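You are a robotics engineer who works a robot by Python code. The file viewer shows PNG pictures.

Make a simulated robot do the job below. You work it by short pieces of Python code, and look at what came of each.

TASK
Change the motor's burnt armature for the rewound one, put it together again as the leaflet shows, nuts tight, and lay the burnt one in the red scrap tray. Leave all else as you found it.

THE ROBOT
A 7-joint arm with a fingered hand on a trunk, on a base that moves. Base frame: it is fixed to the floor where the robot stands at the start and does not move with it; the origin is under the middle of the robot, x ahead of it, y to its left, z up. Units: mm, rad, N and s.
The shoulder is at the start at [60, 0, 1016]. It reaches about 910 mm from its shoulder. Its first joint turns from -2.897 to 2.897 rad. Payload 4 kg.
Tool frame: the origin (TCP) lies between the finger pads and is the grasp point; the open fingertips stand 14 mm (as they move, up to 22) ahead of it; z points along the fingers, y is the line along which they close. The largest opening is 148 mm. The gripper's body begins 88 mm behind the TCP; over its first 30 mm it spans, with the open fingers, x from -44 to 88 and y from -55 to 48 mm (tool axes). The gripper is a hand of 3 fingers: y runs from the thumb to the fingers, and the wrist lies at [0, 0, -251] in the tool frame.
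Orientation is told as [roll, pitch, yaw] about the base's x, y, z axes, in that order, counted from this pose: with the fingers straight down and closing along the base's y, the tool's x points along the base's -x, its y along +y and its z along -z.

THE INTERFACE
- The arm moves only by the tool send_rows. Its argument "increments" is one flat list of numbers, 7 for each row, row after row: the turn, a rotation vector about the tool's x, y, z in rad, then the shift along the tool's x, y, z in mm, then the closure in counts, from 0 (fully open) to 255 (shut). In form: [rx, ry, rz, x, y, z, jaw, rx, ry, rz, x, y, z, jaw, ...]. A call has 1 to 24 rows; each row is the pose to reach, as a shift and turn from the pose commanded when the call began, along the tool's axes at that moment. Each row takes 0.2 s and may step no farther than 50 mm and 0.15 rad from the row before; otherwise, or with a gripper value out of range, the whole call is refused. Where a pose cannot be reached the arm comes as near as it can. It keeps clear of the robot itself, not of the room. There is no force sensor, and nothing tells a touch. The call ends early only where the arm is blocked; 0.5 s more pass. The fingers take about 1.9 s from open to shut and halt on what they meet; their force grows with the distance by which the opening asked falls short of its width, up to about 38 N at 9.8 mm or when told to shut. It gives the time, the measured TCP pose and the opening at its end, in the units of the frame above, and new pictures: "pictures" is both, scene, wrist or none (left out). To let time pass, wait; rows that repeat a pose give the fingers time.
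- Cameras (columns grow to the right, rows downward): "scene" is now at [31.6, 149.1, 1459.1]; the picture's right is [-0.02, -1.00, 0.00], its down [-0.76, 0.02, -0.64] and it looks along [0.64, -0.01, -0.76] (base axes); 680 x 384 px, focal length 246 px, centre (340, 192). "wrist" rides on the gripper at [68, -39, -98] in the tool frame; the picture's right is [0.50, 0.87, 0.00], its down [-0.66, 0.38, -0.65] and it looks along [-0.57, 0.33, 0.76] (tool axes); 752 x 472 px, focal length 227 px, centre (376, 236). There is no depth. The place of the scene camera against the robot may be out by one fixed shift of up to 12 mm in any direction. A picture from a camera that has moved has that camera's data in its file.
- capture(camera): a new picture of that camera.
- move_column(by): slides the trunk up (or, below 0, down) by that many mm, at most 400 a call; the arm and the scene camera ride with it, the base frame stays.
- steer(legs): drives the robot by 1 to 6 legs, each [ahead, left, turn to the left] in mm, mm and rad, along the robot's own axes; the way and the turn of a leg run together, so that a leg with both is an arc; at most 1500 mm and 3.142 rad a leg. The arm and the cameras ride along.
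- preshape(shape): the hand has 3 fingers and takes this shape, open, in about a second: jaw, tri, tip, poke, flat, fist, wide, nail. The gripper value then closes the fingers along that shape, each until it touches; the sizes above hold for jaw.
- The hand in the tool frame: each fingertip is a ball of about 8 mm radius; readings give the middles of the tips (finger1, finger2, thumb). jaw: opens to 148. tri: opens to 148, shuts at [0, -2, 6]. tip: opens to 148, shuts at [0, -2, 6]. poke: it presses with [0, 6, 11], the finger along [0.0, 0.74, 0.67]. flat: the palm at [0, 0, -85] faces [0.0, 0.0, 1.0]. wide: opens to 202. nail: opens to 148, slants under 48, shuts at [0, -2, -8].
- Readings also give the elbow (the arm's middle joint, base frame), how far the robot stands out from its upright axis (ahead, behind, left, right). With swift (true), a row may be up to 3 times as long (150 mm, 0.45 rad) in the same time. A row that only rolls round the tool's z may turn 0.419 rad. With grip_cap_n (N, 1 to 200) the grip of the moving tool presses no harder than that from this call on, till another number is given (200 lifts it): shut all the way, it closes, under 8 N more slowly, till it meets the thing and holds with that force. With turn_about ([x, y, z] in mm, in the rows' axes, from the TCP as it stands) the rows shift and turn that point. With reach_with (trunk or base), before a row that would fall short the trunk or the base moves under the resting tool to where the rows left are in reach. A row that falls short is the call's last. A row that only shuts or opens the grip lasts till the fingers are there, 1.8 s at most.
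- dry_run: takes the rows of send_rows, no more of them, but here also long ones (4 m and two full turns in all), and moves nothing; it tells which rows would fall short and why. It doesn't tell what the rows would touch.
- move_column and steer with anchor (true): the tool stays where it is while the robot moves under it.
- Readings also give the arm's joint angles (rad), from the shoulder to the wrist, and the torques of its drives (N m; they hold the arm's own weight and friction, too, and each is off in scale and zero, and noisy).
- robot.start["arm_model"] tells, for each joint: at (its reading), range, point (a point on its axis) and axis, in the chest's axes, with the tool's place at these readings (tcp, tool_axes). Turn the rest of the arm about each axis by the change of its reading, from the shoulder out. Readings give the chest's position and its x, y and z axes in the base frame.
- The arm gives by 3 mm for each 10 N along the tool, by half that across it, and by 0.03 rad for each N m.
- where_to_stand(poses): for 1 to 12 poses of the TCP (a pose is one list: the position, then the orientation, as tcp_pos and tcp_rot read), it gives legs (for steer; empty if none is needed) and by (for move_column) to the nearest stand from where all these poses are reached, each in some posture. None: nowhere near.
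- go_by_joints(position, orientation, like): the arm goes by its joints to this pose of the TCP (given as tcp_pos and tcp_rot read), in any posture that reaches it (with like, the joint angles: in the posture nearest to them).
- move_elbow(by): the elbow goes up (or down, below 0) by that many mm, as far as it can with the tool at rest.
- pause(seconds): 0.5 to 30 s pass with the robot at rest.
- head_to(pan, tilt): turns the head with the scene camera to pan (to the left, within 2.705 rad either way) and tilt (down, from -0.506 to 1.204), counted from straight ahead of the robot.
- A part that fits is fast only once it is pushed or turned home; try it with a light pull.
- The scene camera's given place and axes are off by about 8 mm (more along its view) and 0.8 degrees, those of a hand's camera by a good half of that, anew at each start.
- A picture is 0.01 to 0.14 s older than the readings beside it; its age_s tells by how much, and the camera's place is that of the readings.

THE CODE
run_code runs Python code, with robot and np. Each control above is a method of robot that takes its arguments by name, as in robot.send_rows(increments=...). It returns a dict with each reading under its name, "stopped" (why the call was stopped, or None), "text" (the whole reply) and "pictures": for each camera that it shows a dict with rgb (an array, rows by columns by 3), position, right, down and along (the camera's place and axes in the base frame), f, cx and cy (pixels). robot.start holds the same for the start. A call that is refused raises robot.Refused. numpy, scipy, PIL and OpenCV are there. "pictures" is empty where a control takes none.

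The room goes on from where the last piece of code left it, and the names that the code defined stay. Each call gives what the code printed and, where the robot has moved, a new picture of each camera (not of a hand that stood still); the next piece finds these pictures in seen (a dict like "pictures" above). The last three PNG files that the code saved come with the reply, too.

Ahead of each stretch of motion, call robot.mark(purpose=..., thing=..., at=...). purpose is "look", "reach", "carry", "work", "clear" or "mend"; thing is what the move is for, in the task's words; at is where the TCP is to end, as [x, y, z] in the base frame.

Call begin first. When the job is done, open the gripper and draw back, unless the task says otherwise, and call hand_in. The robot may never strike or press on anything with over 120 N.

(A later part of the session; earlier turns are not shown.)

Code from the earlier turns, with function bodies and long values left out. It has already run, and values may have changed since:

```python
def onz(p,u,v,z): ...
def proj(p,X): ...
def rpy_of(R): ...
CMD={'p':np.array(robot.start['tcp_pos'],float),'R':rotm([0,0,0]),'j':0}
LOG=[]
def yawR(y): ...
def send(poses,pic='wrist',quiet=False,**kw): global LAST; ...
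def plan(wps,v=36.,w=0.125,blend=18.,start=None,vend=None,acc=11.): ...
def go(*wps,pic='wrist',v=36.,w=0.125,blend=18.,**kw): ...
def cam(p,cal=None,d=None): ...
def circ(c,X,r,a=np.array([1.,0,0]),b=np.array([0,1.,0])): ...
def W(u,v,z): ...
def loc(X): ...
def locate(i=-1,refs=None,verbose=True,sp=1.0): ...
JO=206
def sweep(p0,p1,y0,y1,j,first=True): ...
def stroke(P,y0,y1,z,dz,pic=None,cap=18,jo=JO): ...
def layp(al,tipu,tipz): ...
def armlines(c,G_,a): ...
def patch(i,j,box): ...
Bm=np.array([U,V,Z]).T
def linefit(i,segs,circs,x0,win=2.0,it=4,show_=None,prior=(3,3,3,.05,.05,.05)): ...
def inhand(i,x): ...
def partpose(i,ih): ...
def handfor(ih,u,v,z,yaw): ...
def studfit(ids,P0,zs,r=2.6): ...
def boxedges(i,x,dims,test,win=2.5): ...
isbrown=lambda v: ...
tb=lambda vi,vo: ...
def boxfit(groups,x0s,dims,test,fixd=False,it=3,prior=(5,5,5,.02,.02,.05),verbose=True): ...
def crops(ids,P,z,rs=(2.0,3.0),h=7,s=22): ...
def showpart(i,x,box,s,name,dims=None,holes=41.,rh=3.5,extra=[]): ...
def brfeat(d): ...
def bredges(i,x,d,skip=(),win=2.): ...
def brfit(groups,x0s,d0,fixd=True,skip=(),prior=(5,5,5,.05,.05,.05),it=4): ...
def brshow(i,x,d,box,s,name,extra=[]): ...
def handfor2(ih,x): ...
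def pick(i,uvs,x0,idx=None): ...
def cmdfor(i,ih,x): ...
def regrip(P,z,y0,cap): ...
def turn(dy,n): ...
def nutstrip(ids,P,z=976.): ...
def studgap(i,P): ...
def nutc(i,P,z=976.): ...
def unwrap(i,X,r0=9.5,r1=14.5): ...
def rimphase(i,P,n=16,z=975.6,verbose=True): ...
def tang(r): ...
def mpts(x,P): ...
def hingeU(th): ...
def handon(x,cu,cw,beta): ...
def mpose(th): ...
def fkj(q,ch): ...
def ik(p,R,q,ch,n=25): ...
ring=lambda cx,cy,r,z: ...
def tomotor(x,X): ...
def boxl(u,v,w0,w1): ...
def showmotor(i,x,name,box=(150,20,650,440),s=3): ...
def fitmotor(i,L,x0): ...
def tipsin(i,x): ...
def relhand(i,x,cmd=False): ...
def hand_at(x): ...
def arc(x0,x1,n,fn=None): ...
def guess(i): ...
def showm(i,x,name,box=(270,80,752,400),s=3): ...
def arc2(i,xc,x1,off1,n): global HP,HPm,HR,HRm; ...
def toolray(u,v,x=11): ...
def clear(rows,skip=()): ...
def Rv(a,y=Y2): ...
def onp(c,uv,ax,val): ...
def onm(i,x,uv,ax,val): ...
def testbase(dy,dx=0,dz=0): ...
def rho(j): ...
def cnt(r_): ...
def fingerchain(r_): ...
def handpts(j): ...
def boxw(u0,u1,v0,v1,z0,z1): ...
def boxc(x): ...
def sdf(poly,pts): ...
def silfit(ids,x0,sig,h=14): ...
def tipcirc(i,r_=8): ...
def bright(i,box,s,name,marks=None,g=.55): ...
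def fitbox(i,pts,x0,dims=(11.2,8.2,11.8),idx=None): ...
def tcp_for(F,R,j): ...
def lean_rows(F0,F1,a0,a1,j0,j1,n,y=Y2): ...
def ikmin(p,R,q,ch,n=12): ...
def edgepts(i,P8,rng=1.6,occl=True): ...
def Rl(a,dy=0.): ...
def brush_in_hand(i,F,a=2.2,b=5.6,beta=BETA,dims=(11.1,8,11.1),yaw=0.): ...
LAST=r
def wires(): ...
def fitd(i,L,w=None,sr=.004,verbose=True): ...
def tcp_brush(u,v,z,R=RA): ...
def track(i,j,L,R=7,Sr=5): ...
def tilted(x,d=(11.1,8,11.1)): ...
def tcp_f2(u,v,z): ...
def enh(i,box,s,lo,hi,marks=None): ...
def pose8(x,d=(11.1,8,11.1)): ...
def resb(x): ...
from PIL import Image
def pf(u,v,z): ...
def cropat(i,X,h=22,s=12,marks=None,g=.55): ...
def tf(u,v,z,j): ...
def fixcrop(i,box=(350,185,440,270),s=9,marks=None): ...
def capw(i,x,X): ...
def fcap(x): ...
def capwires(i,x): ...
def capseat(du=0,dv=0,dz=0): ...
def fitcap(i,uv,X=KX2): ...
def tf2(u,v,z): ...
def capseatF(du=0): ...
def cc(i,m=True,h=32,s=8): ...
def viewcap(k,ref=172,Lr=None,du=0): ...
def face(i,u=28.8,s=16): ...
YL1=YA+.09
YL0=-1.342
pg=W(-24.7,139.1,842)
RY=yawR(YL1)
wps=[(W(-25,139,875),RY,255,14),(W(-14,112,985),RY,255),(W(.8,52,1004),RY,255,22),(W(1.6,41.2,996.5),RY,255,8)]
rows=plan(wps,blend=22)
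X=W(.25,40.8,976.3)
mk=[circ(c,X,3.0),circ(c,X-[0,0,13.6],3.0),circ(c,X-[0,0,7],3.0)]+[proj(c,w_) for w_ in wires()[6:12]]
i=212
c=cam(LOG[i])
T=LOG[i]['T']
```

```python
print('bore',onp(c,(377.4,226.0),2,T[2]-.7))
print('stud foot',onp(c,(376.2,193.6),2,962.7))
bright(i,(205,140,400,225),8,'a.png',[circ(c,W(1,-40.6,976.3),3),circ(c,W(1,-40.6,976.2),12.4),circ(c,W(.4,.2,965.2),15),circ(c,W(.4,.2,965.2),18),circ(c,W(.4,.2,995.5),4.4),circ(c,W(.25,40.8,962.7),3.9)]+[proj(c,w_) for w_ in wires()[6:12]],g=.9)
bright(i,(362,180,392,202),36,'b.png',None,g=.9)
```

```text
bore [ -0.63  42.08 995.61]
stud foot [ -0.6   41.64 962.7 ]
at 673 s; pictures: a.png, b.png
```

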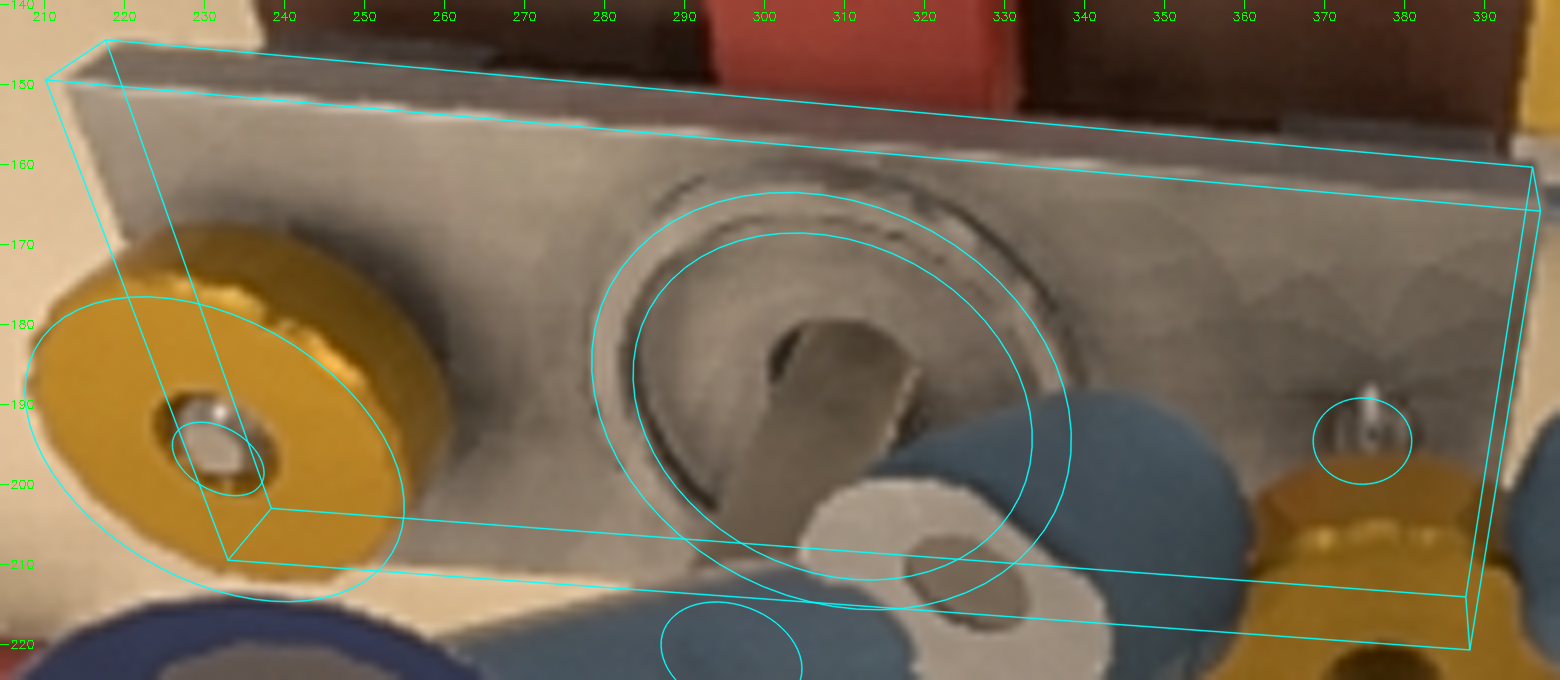

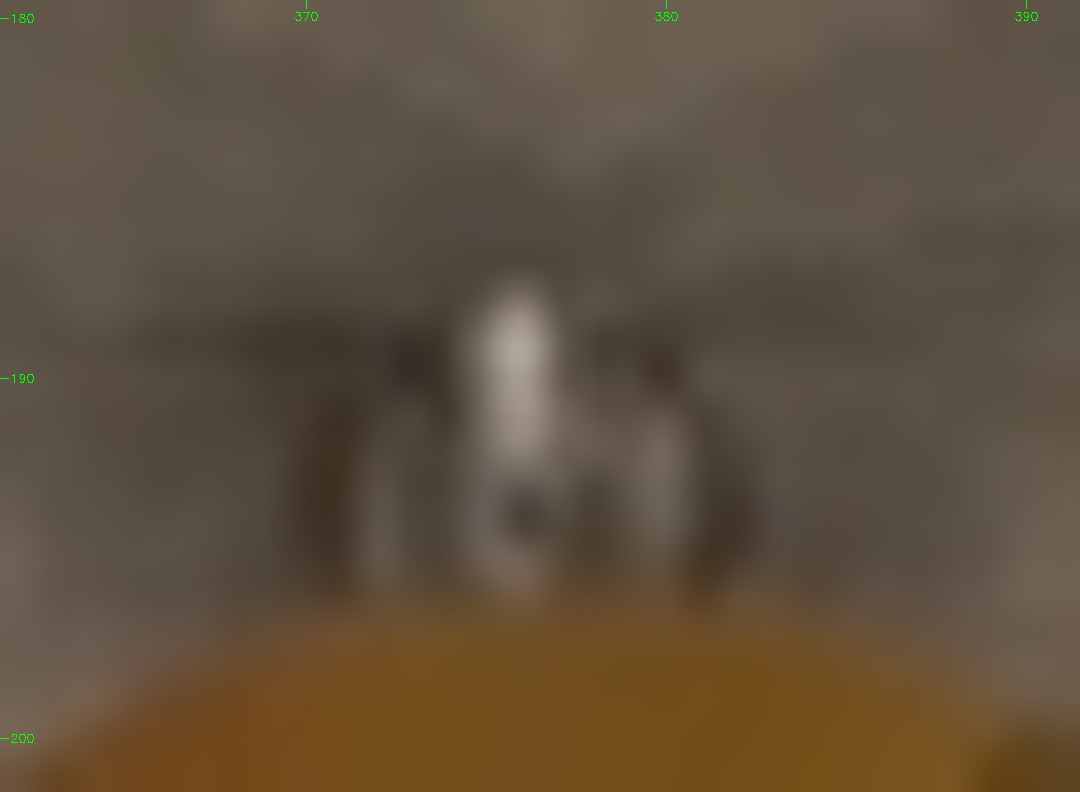

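```python
p0=CMD['p'].copy();p1=p0+Bm@[-.2,0,-10]
robot.mark(purpose='carry',thing='left nut',at=(p0+Bm@[-.2,0,-16.3]).round(1).tolist())
tau0=np.array(LAST['joint torques'])
go((p1,RY,255,3));i=len(LOG)-1;locate(i);print(np.array(LAST['joint torques'])-tau0)
Image.fromarray(np.hstack([fixcrop(k,(345,180,410,255),11) for k in(212,i)])).save('a.png')
```

```text
t 674.3 pos [417.3, 216.3, 984.8] rot [-0.005, 0.001, -0.108] w 19.6 stop None 
 cmd [417.56 215.07 986.5 ] [0.0, 0.0, -0.115] 255.0 tips [[15.9, 9.2, 5.8], [-13.2, 8.3, 6.2], [-0.5, -17.2, 4.9]] 
 q [-0.164, 0.325, 0.459, 1.902, -0.176, 0.958, -0.754] tau [0.09, -10.51, 1.1, -5.59, -0.06, 0.06, 0.01]
 pic 213
 pic 213 n 1018 err 0.18 TCP loc [  0.72  41.4  985.43] minus cmd [-0.68  0.2  -1.07] rpy [-0.0044, 0.002, -0.1098]
[ 0.4  -0.23  0.    0.7   0.02  0.02 -0.04]
at 674 s; pictures: scene, wrist, t.png, a.png
```

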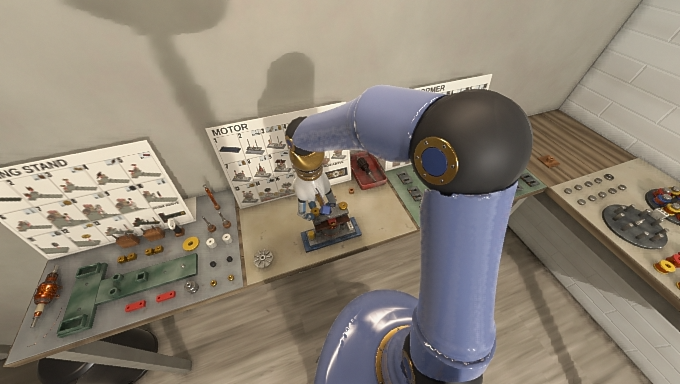

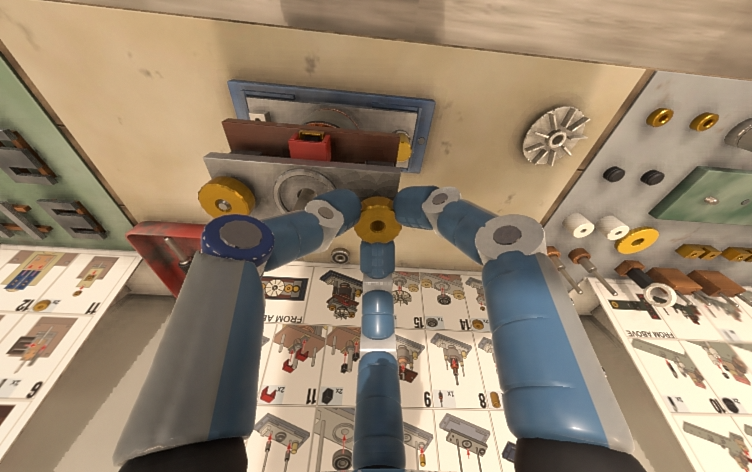

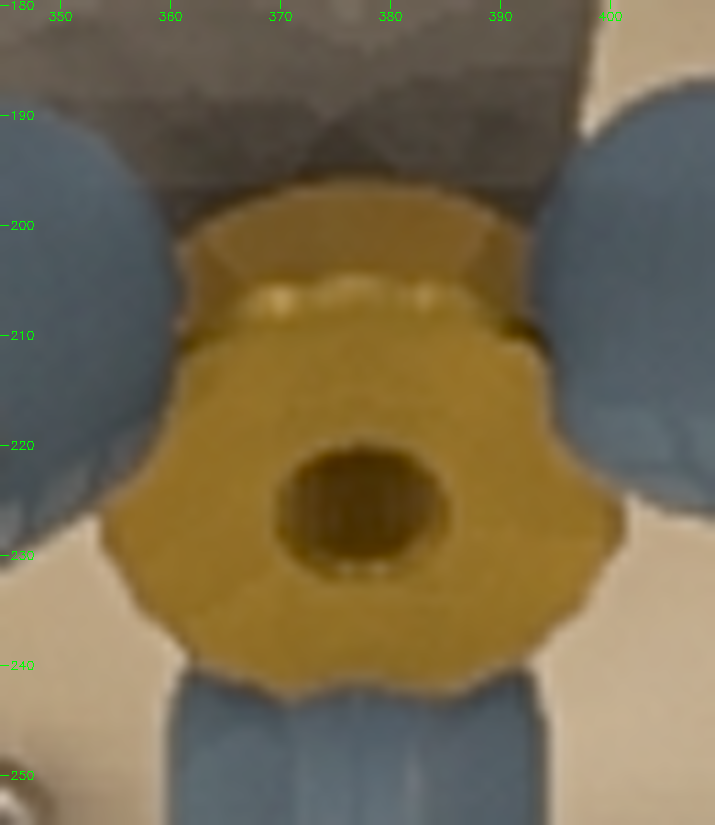

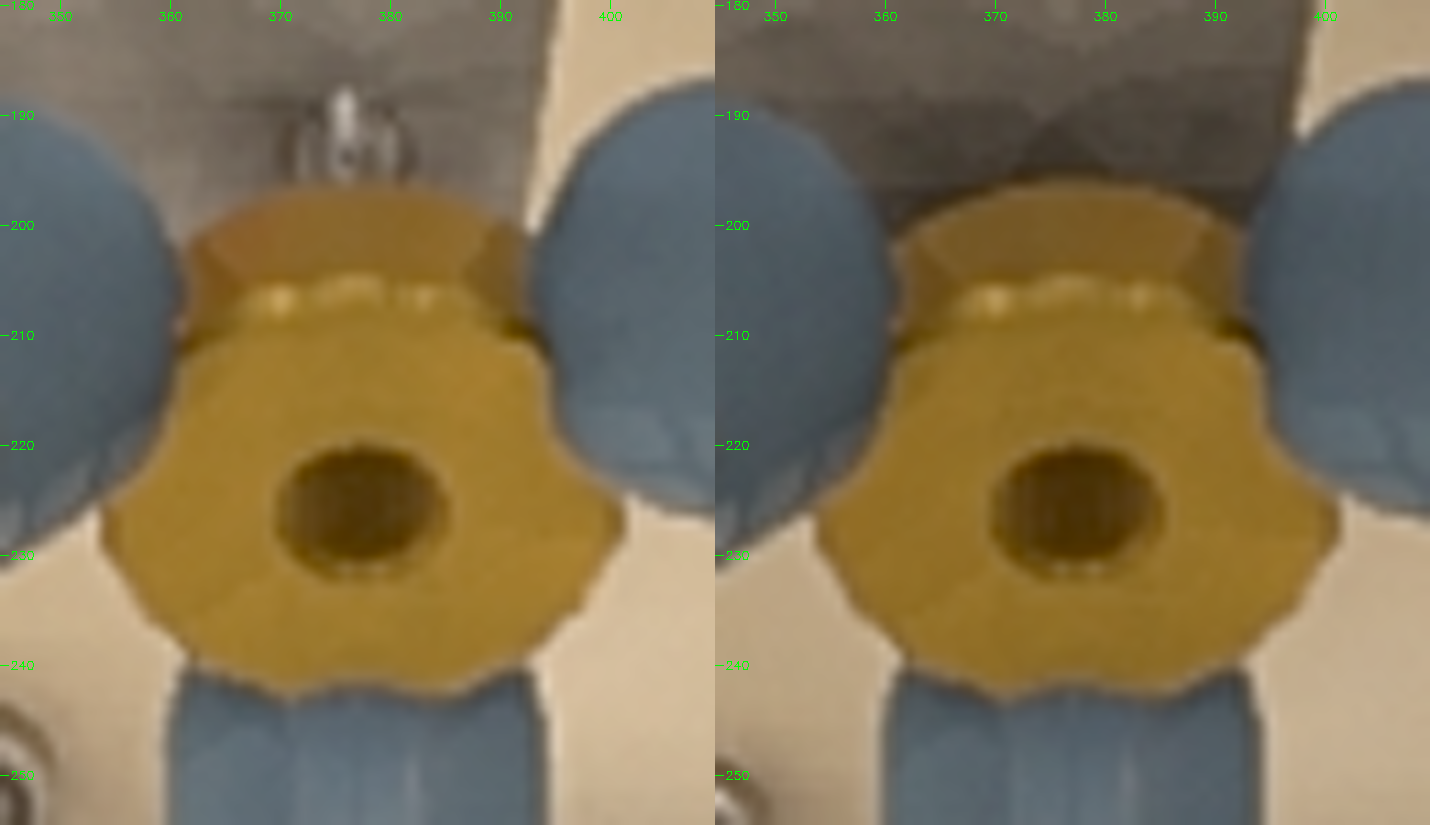

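```python
p1=W(1.3,41.3,979.4);p2=W(.6,40.3,978.9)
robot.mark(purpose='work',thing='left nut',at=p2.round(1).tolist())
rows=plan([(p1,RY,255,3)])
n=6
for k in range(1,n+1):
    s=k/n;s=s*s*(3-2*s)*.5+.5*s;rows.append((p1+(p2-p1)*s,yawR(YL1+(YL0-YL1)*s),255))
print(clear([(p,R,222) for p,R,j in rows]))
send(rows,grip_cap_n=12);i=len(LOG)-1;locate(i);print(np.array(LAST['joint torques'])-tau0)
Image.fromarray(np.hstack([fixcrop(k,(345,180,410,255),11) for k in(213,i)])).save('a.png')
```

```text
{'foot': (117.9, 8), 'body': (36.9, 8), 'plate': (28.4, 8), 'caps': (18.8, 8), 'brk': (2.2, 8), 'shaft': (2.2, 2), 'nutR': (34.5, 8), 'studL': (4.1, 4), 'capac': (84.9, 8), 'peg': (190.0, 5), 'bearing': (196.9, 3), 'mat': (138.6, 8), 'fan': (179.0, 5), 'nutL': (141.2, 4), 'leaf': (170.1, 3)}
t 676.5 pos [416.2, 214.5, 978.8] rot [-0.002, 0.001, -1.342] w 19.8 stop None 
 cmd [417.08 213.96 978.9 ] [0.0, 0.0, -1.342] 255 tips [[14.4, 8.5, 5.4], [-14.6, 7.4, 5.4], [-0.5, -17.2, 4.9]] 
 q [-0.349, 0.311, 0.234, 1.915, -0.087, 0.929, 0.398] tau [-0.47, -10.44, 0.35, -5.82, 0.08, 0.09, -0.03]
 pic 214
 pic 214 n 431 err 0.34 TCP loc [  0.01  39.87 978.99] minus cmd [-0.59 -0.43  0.09] rpy [-0.0035, 0.0005, -1.3373]
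[-0.16 -0.16 -0.75  0.47  0.16  0.05 -0.08]
at 676 s; pictures: scene, wrist, t.png, a.png
```

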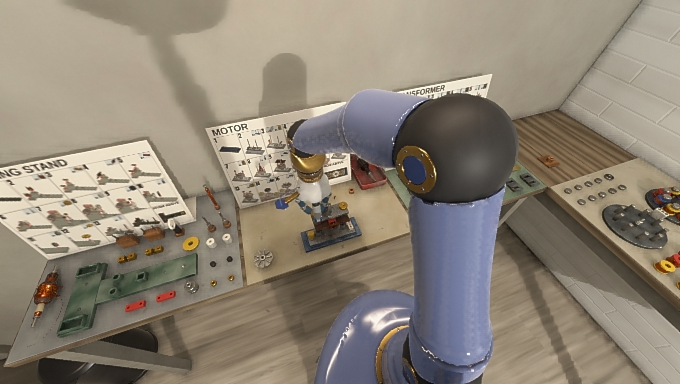

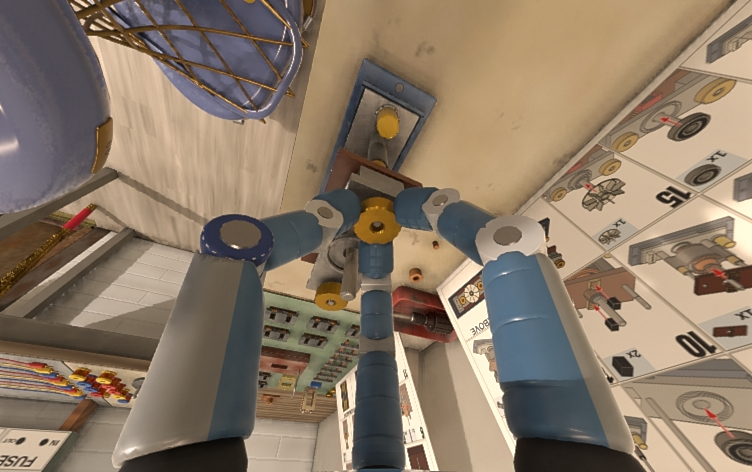

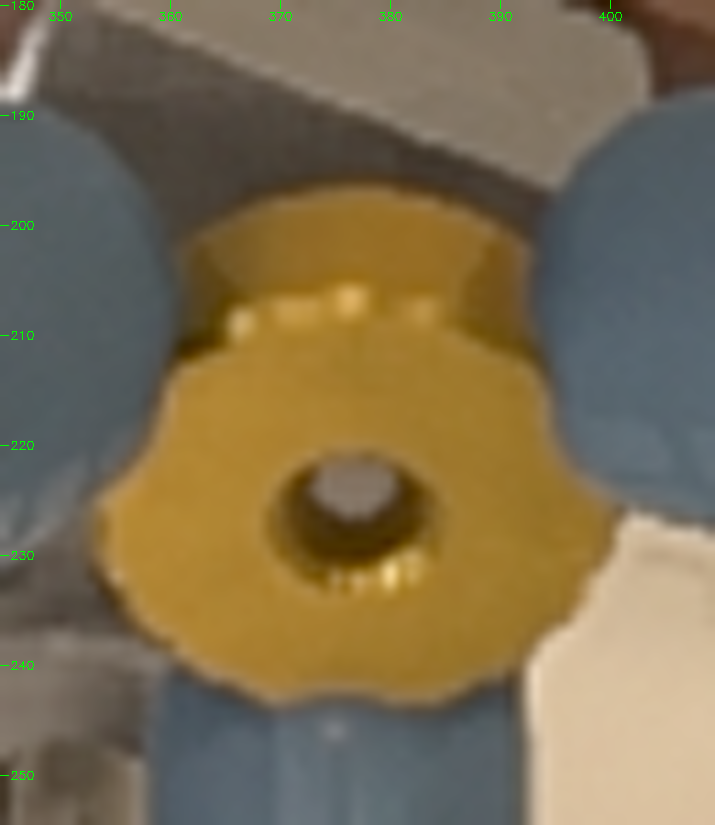

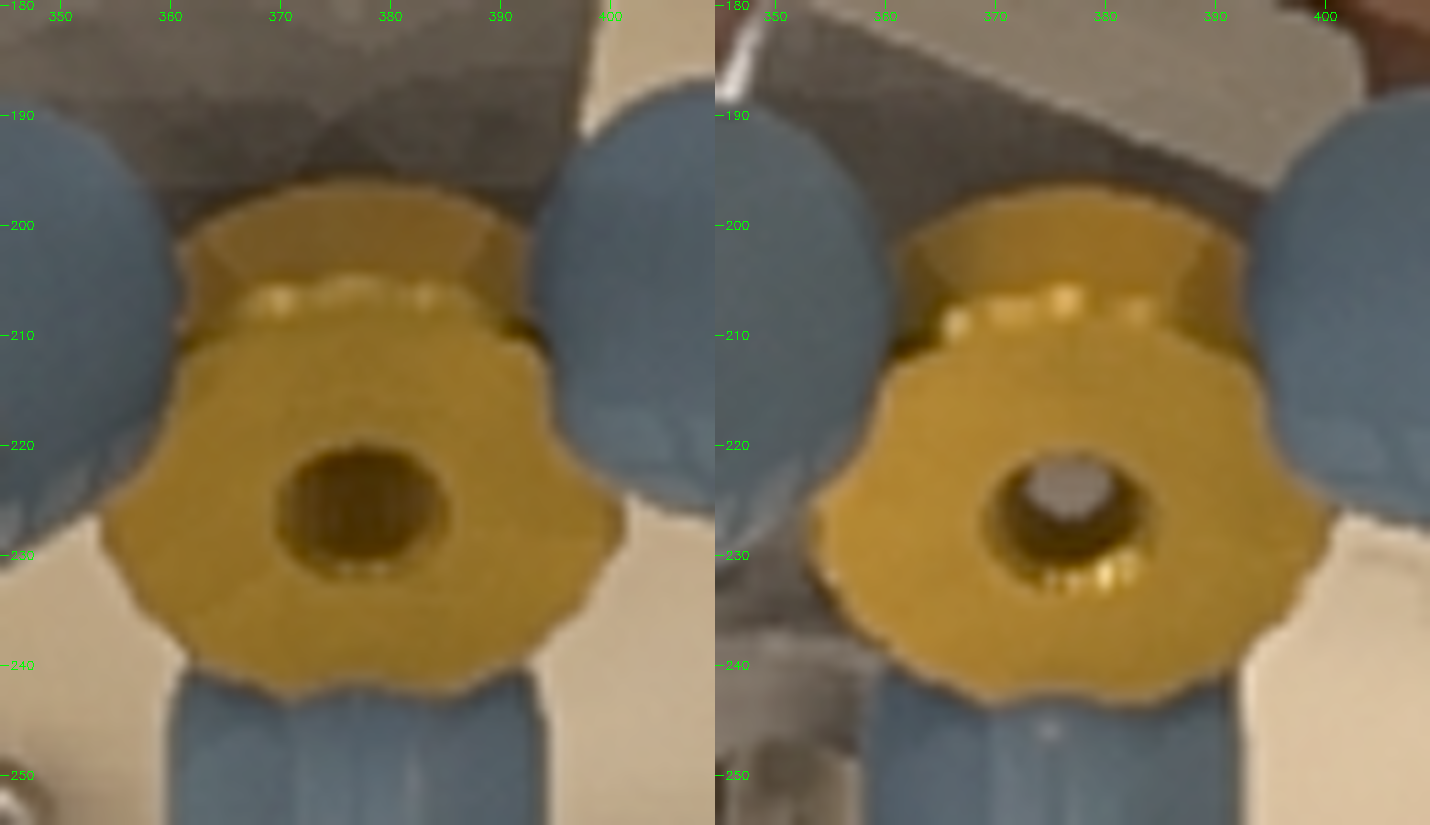

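```python
PLs=W(-.3,41.2,0);Pc=W(.5,41.1,0)
print('gap',studgap(214,PLs),[ (k,studgap(k,W(1,-40.6,0))[0]) for k in(115,116,117,122,127,129,130,131)])
print(clear(sweep(Pc+[0,0,979],Pc+[0,0,979],YL0,YL1,JO)))
robot.mark(purpose='work',thing='left nut',at=(Pc+[0,0,977]).round(1).tolist())
K=1
for _ in range(3):
    K+=1;stroke(Pc,YL1,YL0,980.4-.16*K,-.4,pic='wrist',cap=12);i=len(LOG)-1;locate(i);print(K,'gap',studgap(i,PLs),LOG[i]['tips'].tolist())
Image.fromarray(np.hstack([fixcrop(k,(350,190,405,250),7) for k in range(214,i+1)])).save('a.png')
```

```text
gap [-1.7   0.06  3.63 26.  ] [(115, np.float64(-1.92)), (116, np.float64(-1.26)), (117, np.float64(-1.03)), (122, np.float64(-1.21)), (127, np.float64(-0.2)), (129, np.float64(-0.16)), (130, np.float64(-0.18)), (131, np.float64(0.33))]
{'foot': (118.0, 0), 'body': (37.0, 0), 'plate': (28.5, 0), 'caps': (17.0, 4), 'brk': (2.3, 4), 'shaft': (1.9, 4), 'nutR': (33.2, 4), 'studL': (8.8, 2), 'capac': (85.0, 0), 'peg': (187.1, 1), 'bearing': (194.0, 3), 'mat': (138.7, 0), 'fan': (175.7, 2), 'nutL': (138.8, 2), 'leaf': (167.9, 3)}
 pic 215
t 680.9 z 979.8 cmdz 979.7 yaw err -0.002 w 19.6 tau7 -0.03 F [-0.4  1.8 -0.7]
 pic 215 n 404 err 0.35 TCP loc [ -0.62  40.59 978.77] minus cmd [-1.12 -0.51 -0.91] rpy [-0.004, 0.0007, -1.3437]
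2 gap [-1.92  0.18  3.49 24.  ] [[14.8, 8.5, 6.3], [-13.1, 8.9, 6.3], [0.3, -17.4, 5.6]]
 pic 216
t 685.0 z 979.6 cmdz 979.5 yaw err -0.001 w 21.6 tau7 -0.01 F [-3.   0.5 -2.3]
 pic 216 n 408 err 0.36 TCP loc [ -0.42  40.89 978.69] minus cmd [-0.92 -0.21 -0.83] rpy [-0.0031, -0.0033, -1.3435]
3 gap [-1.27  0.24  3.79 28.  ] [[16.6, 7.5, 5.7], [-15.2, 9.5, 5.9], [-0.5, -17.1, 6.1]]
 pic 217
t 689.9 z 979.5 cmdz 979.4 yaw err 0.005 w 20.6 tau7 -0.04 F [-2.4 -0.2 -4.3]
 pic 217 n 417 err 0.36 TCP loc [ -0.64  40.73 978.57] minus cmd [-1.14 -0.37 -0.79] rpy [-0.0055, -0.0037, -1.3355]
4 gap [-1.64  0.    3.44 27.  ] [[15.7, 8.8, 5.7], [-15.2, 9.5, 5.9], [-0.5, -17.1, 6.1]]
at 690 s; pictures: scene, wrist, t.png, a.png
```

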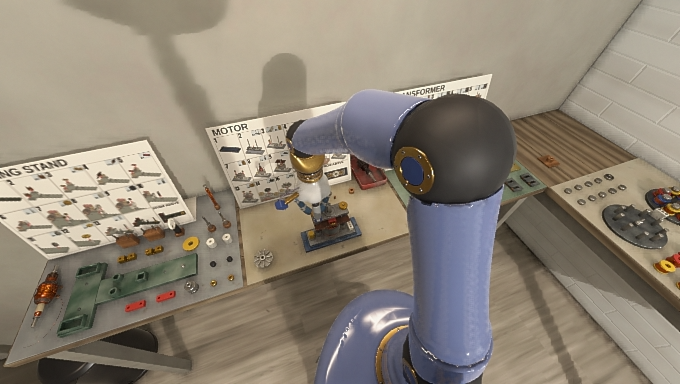

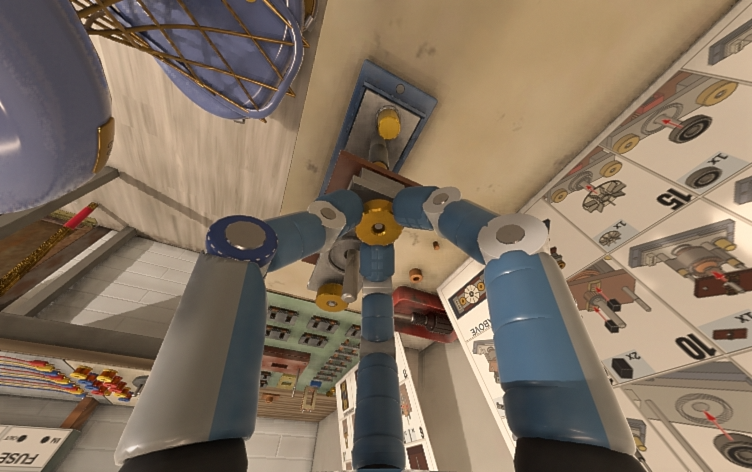

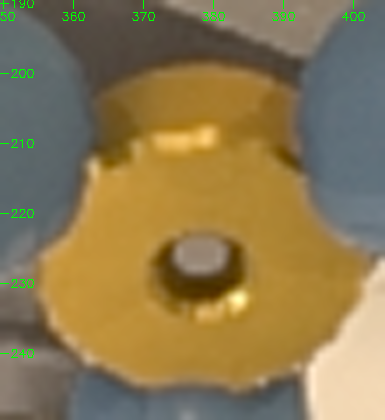

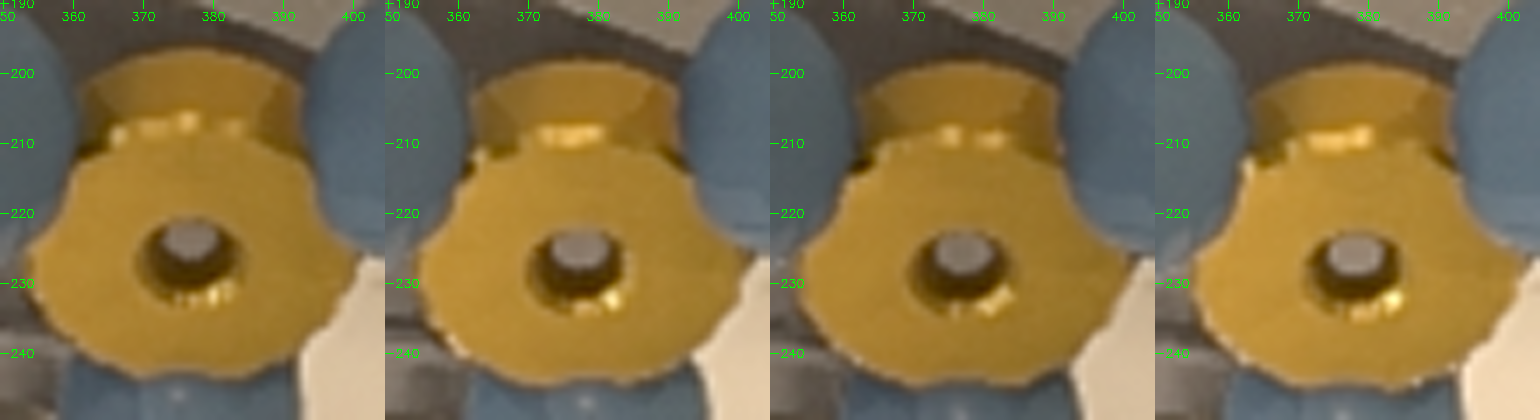

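```python
robot.mark(purpose='work',thing='left nut',at=(Pc+[0,0,977]).round(1).tolist())
ids=[]
while K<14:
    K+=1;r=stroke(Pc,YL1,YL0,980.4-.16*K,-.4,pic='wrist',cap=12);i=len(LOG)-1;T=locate(i,verbose=False);ids.append(i)
    print('   ',K,'gap',studgap(i,PLs)[0],'TCP',loc(T).round(1),'tang',tang(r))
    if abs(r['joint torques'][6])>.12 or abs(tang(r))>6: break
Image.fromarray(np.hstack([fixcrop(k,(350,190,405,250),6) for k in ids[1::2]])).save('a.png')
```

```text
pic 218
t 694.8 z 980.0 cmdz 979.2 yaw err 0.002 w 22.7 tau7 0.02 F [-2.1 -0.5  2.3]
    5 gap -1.14 TCP [ -0.3  40.6 979.2] tang -0.9
 pic 219
t 699.6 z 978.5 cmdz 979.0 yaw err 0.003 w 22.7 tau7 -0.02 F [-0.9  1.6 -4.3]
    6 gap -1.41 TCP [ -0.7  40.8 978.3] tang 0.4
 pic 220
t 704.4 z 978.6 cmdz 978.9 yaw err 0.003 w 20.3 tau7 -0.01 F [-2.7 -0.2 -0. ]
    7 gap -0.85 TCP [ -1.   40.4 979. ] tang 0.0
 pic 221
t 709.5 z 978.3 cmdz 978.7 yaw err 0.003 w 20.6 tau7 -0.04 F [-1.3 -0.7 -2.8]
    8 gap -0.65 TCP [ -0.3  40.4 977.6] tang 0.6
 pic 222
t 714.0 z 978.7 cmdz 978.6 yaw err 0.005 w 20.6 tau7 -0.03 F [0.6 0.8 0.2]
    9 gap -0.87 TCP [ -0.3  40.7 978. ] tang -0.6
 pic 223
t 718.5 z 978.1 cmdz 978.4 yaw err 0.0 w 21.6 tau7 -0.02 F [ 0.2  1.9 -3.4]
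    10 gap -0.48 TCP [ -0.4  40.3 977.4] tang -0.6
 pic 224
t 723.0 z 977.1 cmdz 978.2 yaw err 0.002 w 21.7 tau7 0.0 F [-0.6  2.3 -0. ]
    11 gap -0.28 TCP [ -0.8  40.3 977. ] tang -1.0
 pic 225
t 727.0 z 977.4 cmdz 978.1 yaw err 0.004 w 20.8 tau7 -0.01 F [0.  2.6 0. ]
    12 gap -0.15 TCP [ -0.7  40.8 977.2] tang -1.7
 pic 226
t 731.7 z 977.1 cmdz 977.9 yaw err -0.002 w 20.9 tau7 0.04 F [-2.9 -0.  -2.2]
    13 gap -0.06 TCP [ -0.7  40.3 976.9] tang -3.4
 pic 227
t 736.2 z 977.3 cmdz 977.8 yaw err -0.003 w 20.6 tau7 0.08 F [-2.9  0.3 -2.4]
    14 gap -0.0 TCP [ -1.   41.  977.1] tang -0.4
at 736 s; pictures: scene, wrist, t.png, a.png
```

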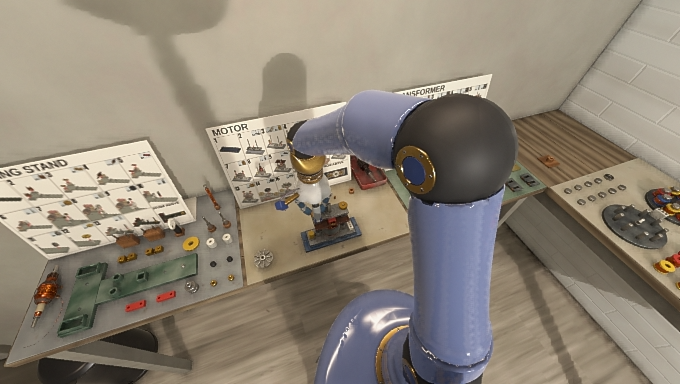

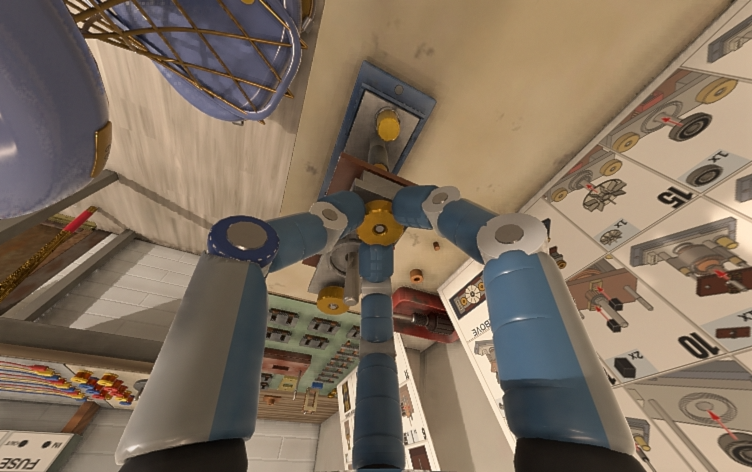

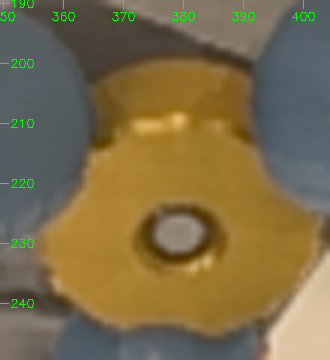

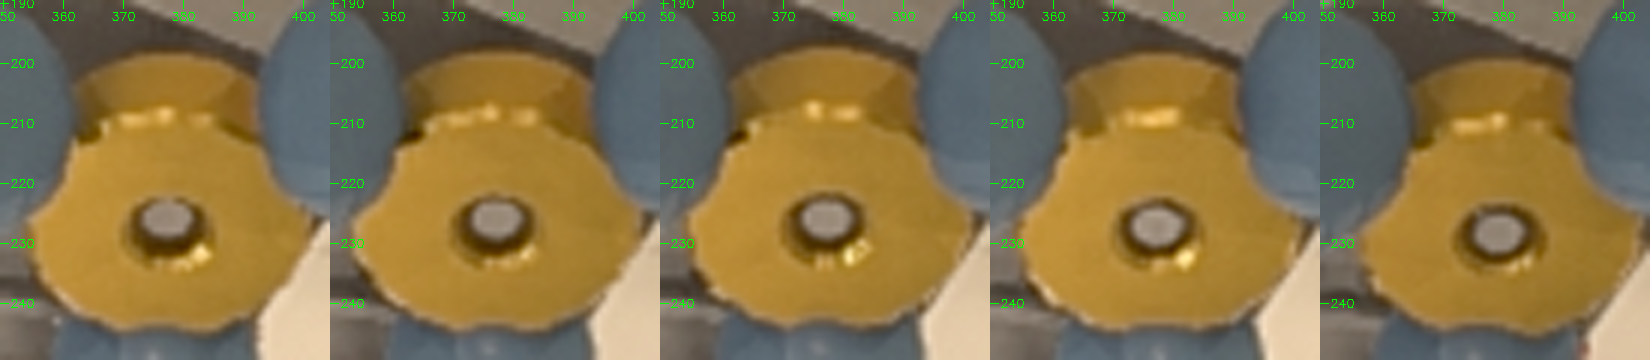

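```python
for k in range(4,40):
    p=LOG[k]
    if p.get('cam')!='wrist': continue
    l=loc(p['cp'])
    if abs(l[0])<5 and abs(abs(l[1])-41)<4 and l[2]<1000:
        try: g=studgap(k,W(.25,40.8,0) if l[1]>0 else W(1,-40.6,0))
        except Exception as e: g=None
        print(k,l.round(1),round(rpy_of(p['cR'])[2],2),g)
print([ (k,studgap(k,W(1,-40.6,0))[0]) for k in range(123,135)])
Image.fromarray(np.hstack([fixcrop(k,(340,180,415,260),5) for k in (225,226,227,130,131)])).save('a.png')
```

```text
20 [  0.2 -41.8 998. ] -0.2 [ 0.26 -0.08  4.12 60.  ]
21 [  0.1 -41.9 976. ] -0.17 [ 0.15 -0.    4.1  60.  ]
22 [  0.1 -41.9 976. ] -0.17 [ 0.2  -0.06  4.1  59.  ]
23 [  0.1 -41.9 976. ] 0.88 [-0.06 -0.19  3.8  43.  ]
24 [  0.  -41.1 977.8] 0.93 [-0.49  0.14  4.06 40.  ]
25 [  0.  -41.1 978.3] 0.93 [ 0.22 -0.02  3.56 35.  ]
26 [  0.  -41.1 982.3] 0.93 [-0.04 -0.62  3.74 21.  ]
27 [  0.  -41.1 978. ] 0.93 [-0.13 -0.19  3.73 50.  ]
28 [  0.  -41.1 978. ] 0.93 [-0.68  0.05  4.15 40.  ]
29 [  0.  -41.1 978. ] 0.93 [-0.7  -0.14  4.01 36.  ]
30 [  0.  -41.1 978.5] 0.94 [-0.8  -0.09  4.06 34.  ]
31 [  0.  -41.1 978.5] 0.94 [ 0.28 -0.04  3.82 39.  ]
32 [  0.  -41.1 978.5] 0.94 [-0.32 -0.44  3.57 32.  ]
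33 [  0.  -41.1 978.5] 0.94 [ 0.04 -0.39  3.9  26.  ]
34 [  0.  -41.1 978.5] 0.94 [-0.28  0.34  3.86 25.  ]
35 [  0.  -41.1 978.5] 0.94 [-0.5  -0.09  3.64 22.  ]
36 [  0.  -41.1 978.5] 0.94 [-1.04 -0.3   3.42 21.  ]
37 [  0.  -41.1 978.5] 0.94 [-0.58  0.08  3.92 27.  ]
38 [  0.  -41.1 979.1] 0.94 [-0.44 -0.26  4.   26.  ]
39 [  0.  -41.1 979.3] 0.94 [-1.14 -0.26  3.76 25.  ]
[(123, np.float64(0.04)), (124, np.float64(-0.76)), (125, np.float64(0.19)), (126, np.float64(-0.36)), (127, np.float64(-0.2)), (128, np.float64(-0.14)), (129, np.float64(-0.16)), (130, np.float64(-0.18)), (131, np.float64(0.33)), (132, np.float64(0.37)), (133, np.float64(0.37)), (134, np.float64(0.3))]
at 736 s; pictures: t.png, a.png
```

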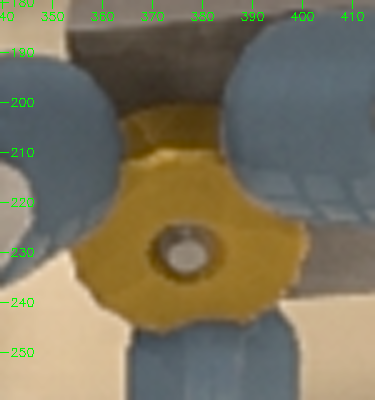

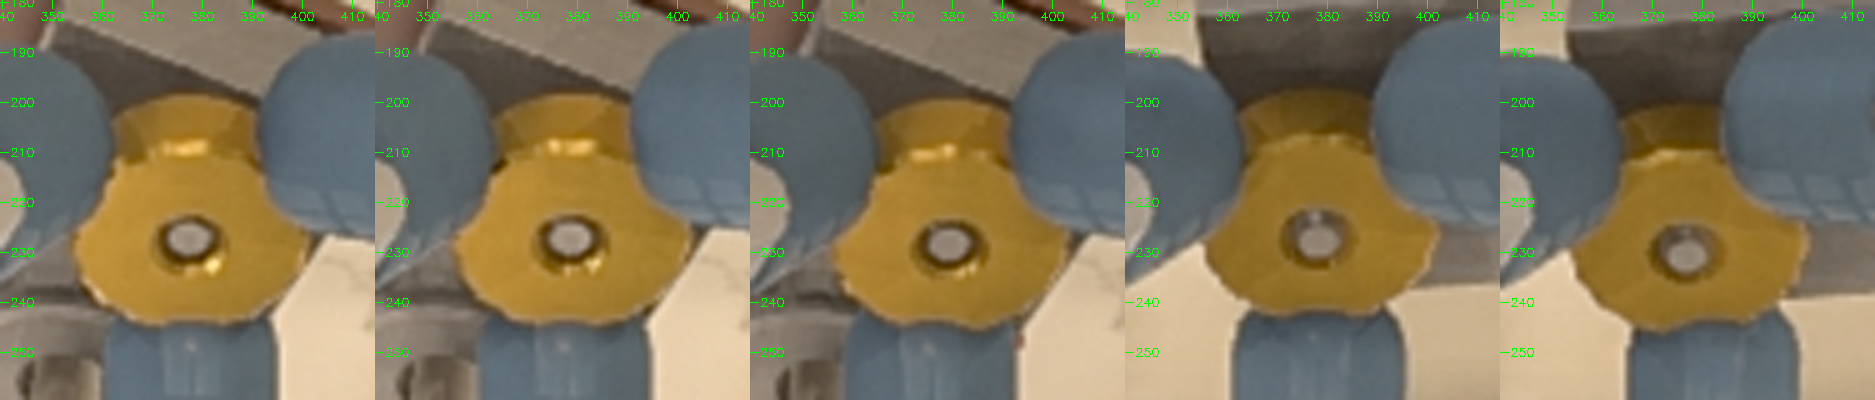

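```python
print([(k,tang({'fingertips':LOG[k]['tips']})) for k in range(127,135)])
Pc=W(1.0,41.3,0);ids=[227]
robot.mark(purpose='work',thing='left nut',at=(Pc+[0,0,977]).round(1).tolist())
while K<18:
    K+=1;r=stroke(Pc,YL1,YL0,max(980.4-.16*K,977.7),-.3,pic='wrist',cap=12);i=len(LOG)-1;T=locate(i,verbose=False);ids.append(i)
    print('   ',K,'gap',studgap(i,PLs)[0],'TCP',loc(T).round(1),'tang',tang(r))
    if abs(r['joint torques'][6])>.09 or abs(tang(r))>4.5: break
Image.fromarray(np.hstack([fixcrop(k,(340,180,415,260),5) for k in ids])).save('a.png')
```

```text
[(127, np.float64(1.1)), (128, np.float64(0.2)), (129, np.float64(0.9)), (130, np.float64(-4.0)), (131, np.float64(-7.9)), (132, np.float64(-2.0)), (133, np.float64(-12.2)), (134, np.float64(-7.5))]
 pic 228
t 741.1 z 976.3 cmdz 977.7 yaw err 0.0 w 21.4 tau7 -0.01 F [-2.6 -0.6 -2.7]
    15 gap -0.03 TCP [ -0.6  40.4 976.5] tang 0.6
 pic 229
t 745.1 z 976.8 cmdz 977.5 yaw err 0.001 w 20.7 tau7 0.04 F [-2.5 -0.6 -0.5]
    16 gap -0.55 TCP [ -0.3  40.5 977. ] tang 0.4
 pic 230
t 749.2 z 976.7 cmdz 977.4 yaw err -0.001 w 19.4 tau7 -0.04 F [-3.1 -1.6 -0.2]
    17 gap -0.48 TCP [ -0.6  40.5 977.1] tang 0.4
 pic 231
t 753.5 z 976.8 cmdz 977.4 yaw err -0.001 w 21.1 tau7 0.01 F [-0.8 -1.5 -1.4]
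    18 gap -0.04 TCP [ -0.2  40.1 977. ] tang 0.2
at 754 s; pictures: scene, wrist, t.png, a.png
```

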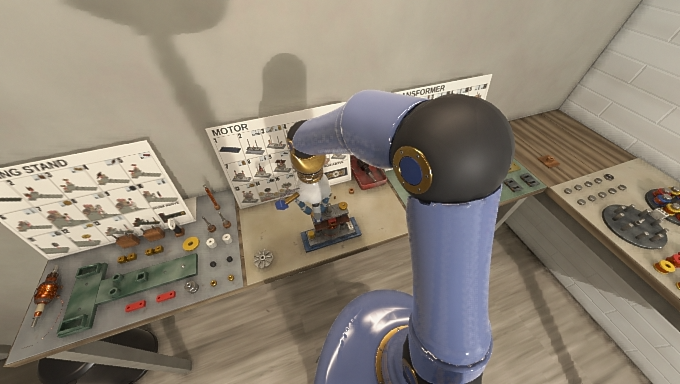

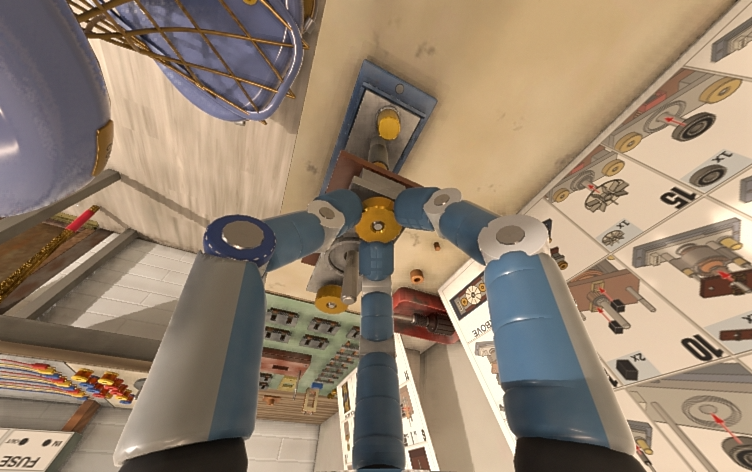

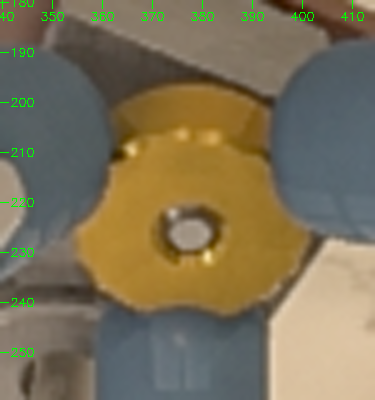

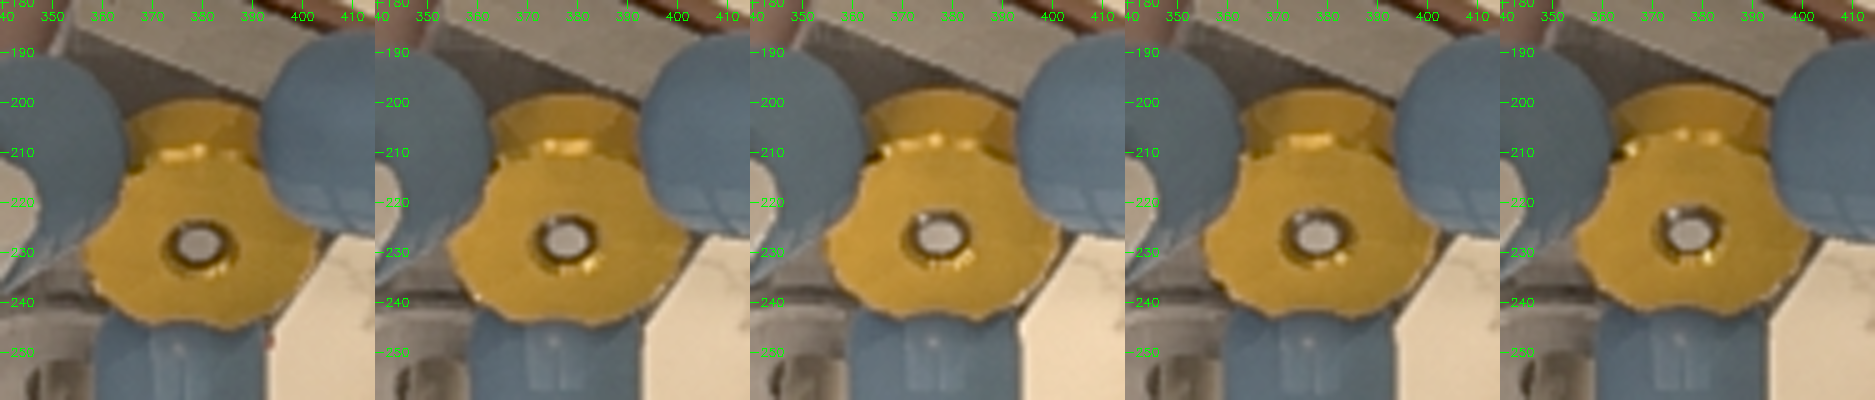

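```python
ids=[231]
robot.mark(purpose='work',thing='left nut',at=(Pc+[0,0,977]).round(1).tolist())
while K<25:
    K+=1;r=stroke(Pc,YL1,YL0,977.7,-.3,pic='wrist',cap=12);i=len(LOG)-1;T=locate(i,verbose=False);ids.append(i)
    print('   ',K,'gap',studgap(i,PLs)[0],'TCP',loc(T).round(1),'tang',tang(r))
    if r['joint torques'][6]>.09 or tang(r)<-3.8: break
Image.fromarray(np.hstack([fixcrop(k,(340,180,415,260),5) for k in ids[-5:]])).save('a.png')
```

```text
pic 232
t 758.0 z 976.7 cmdz 977.4 yaw err 0.003 w 21.4 tau7 -0.01 F [-0.8 -0.1 -1.9]
    19 gap -0.35 TCP [ -0.   39.8 976.9] tang -0.1
 pic 233
t 762.1 z 976.3 cmdz 977.4 yaw err 0.0 w 20.0 tau7 -0.01 F [ 0.  -0.8 -2. ]
    20 gap -0.04 TCP [ -0.2  40.3 976.6] tang -0.9
 pic 234
t 767.0 z 978.0 cmdz 977.4 yaw err 0.002 w 22.8 tau7 0.11 F [ 1.7 -0.5  1.9]
    21 gap 0.34 TCP [  0.2  40.8 977.2] tang -0.1
at 767 s; pictures: scene, wrist, t.png, a.png
```

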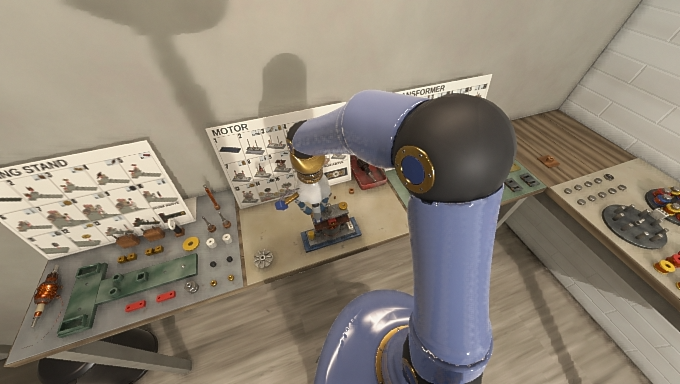

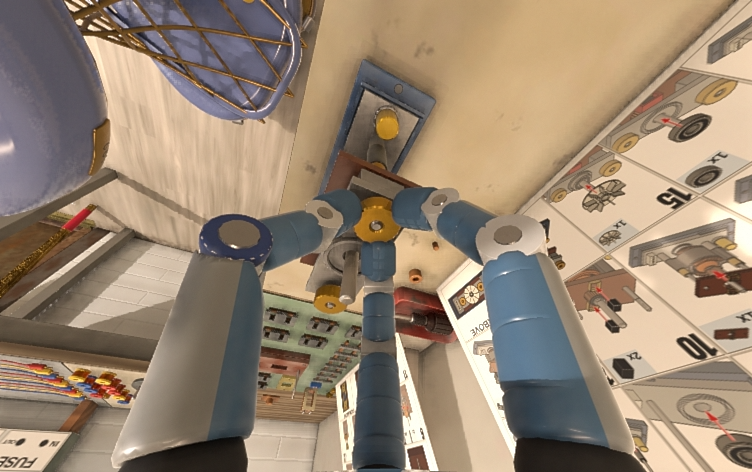

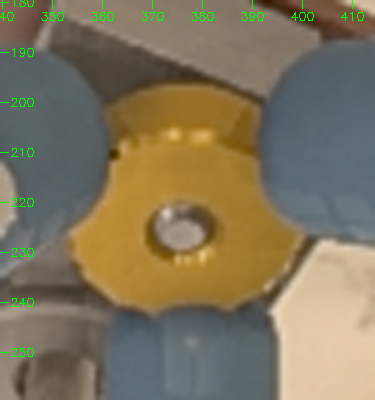

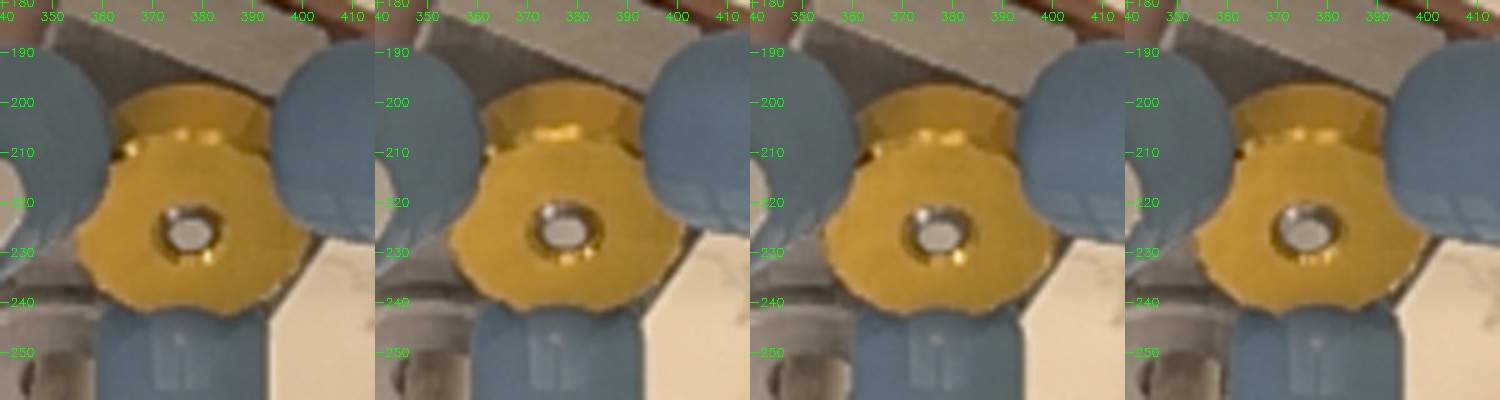

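```python
robot.mark(purpose='work',thing='left nut',at=(Pc+[0,0,977.6]).round(1).tolist())
r=regrip(Pc,977.7,YL1,20);i0=len(LOG)-1;locate(i0);print(r['joint torques'][6],tang(r),r['fingertips'],studgap(i0,PLs))
r=turn(-.45,3);i1=len(LOG)-1;locate(i1);print(tang(r),studgap(i1,PLs))
Image.fromarray(np.hstack([fixcrop(k,(340,180,415,260),9) for k in (i0,i1)])).save('a.png')
```

```text
pic 235
 pic 235 n 998 err 0.2 TCP loc [  0.13  40.99 976.05] minus cmd [-0.87 -0.31 -1.65] rpy [-0.0007, -0.0006, -0.1152]
-0.01 0.7 [[14.9, 7.9, 4.5], [-15.7, 8.3, 5.8], [0.6, -15.3, 5.2]] [ 0.15  0.01  4.05 55.  ]
 pic 236
 yaw -0.565 err -0.002 tau7 0.06 [[17.1, 7.4, 5.2], [-13.0, 9.9, 5.0], [0.6, -15.3, 5.2]] [-0.6 -3.3 -8. ]
 pic 236 n 891 err 0.28 TCP loc [  0.44  40.4  976.31] minus cmd [-0.56 -0.9  -1.39] rpy [-0.0024, 0.0004, -0.5629]
-3.6 [-0.27 -0.02  4.09 50.  ]
at 772 s; pictures: scene, wrist, t.png, a.png
```

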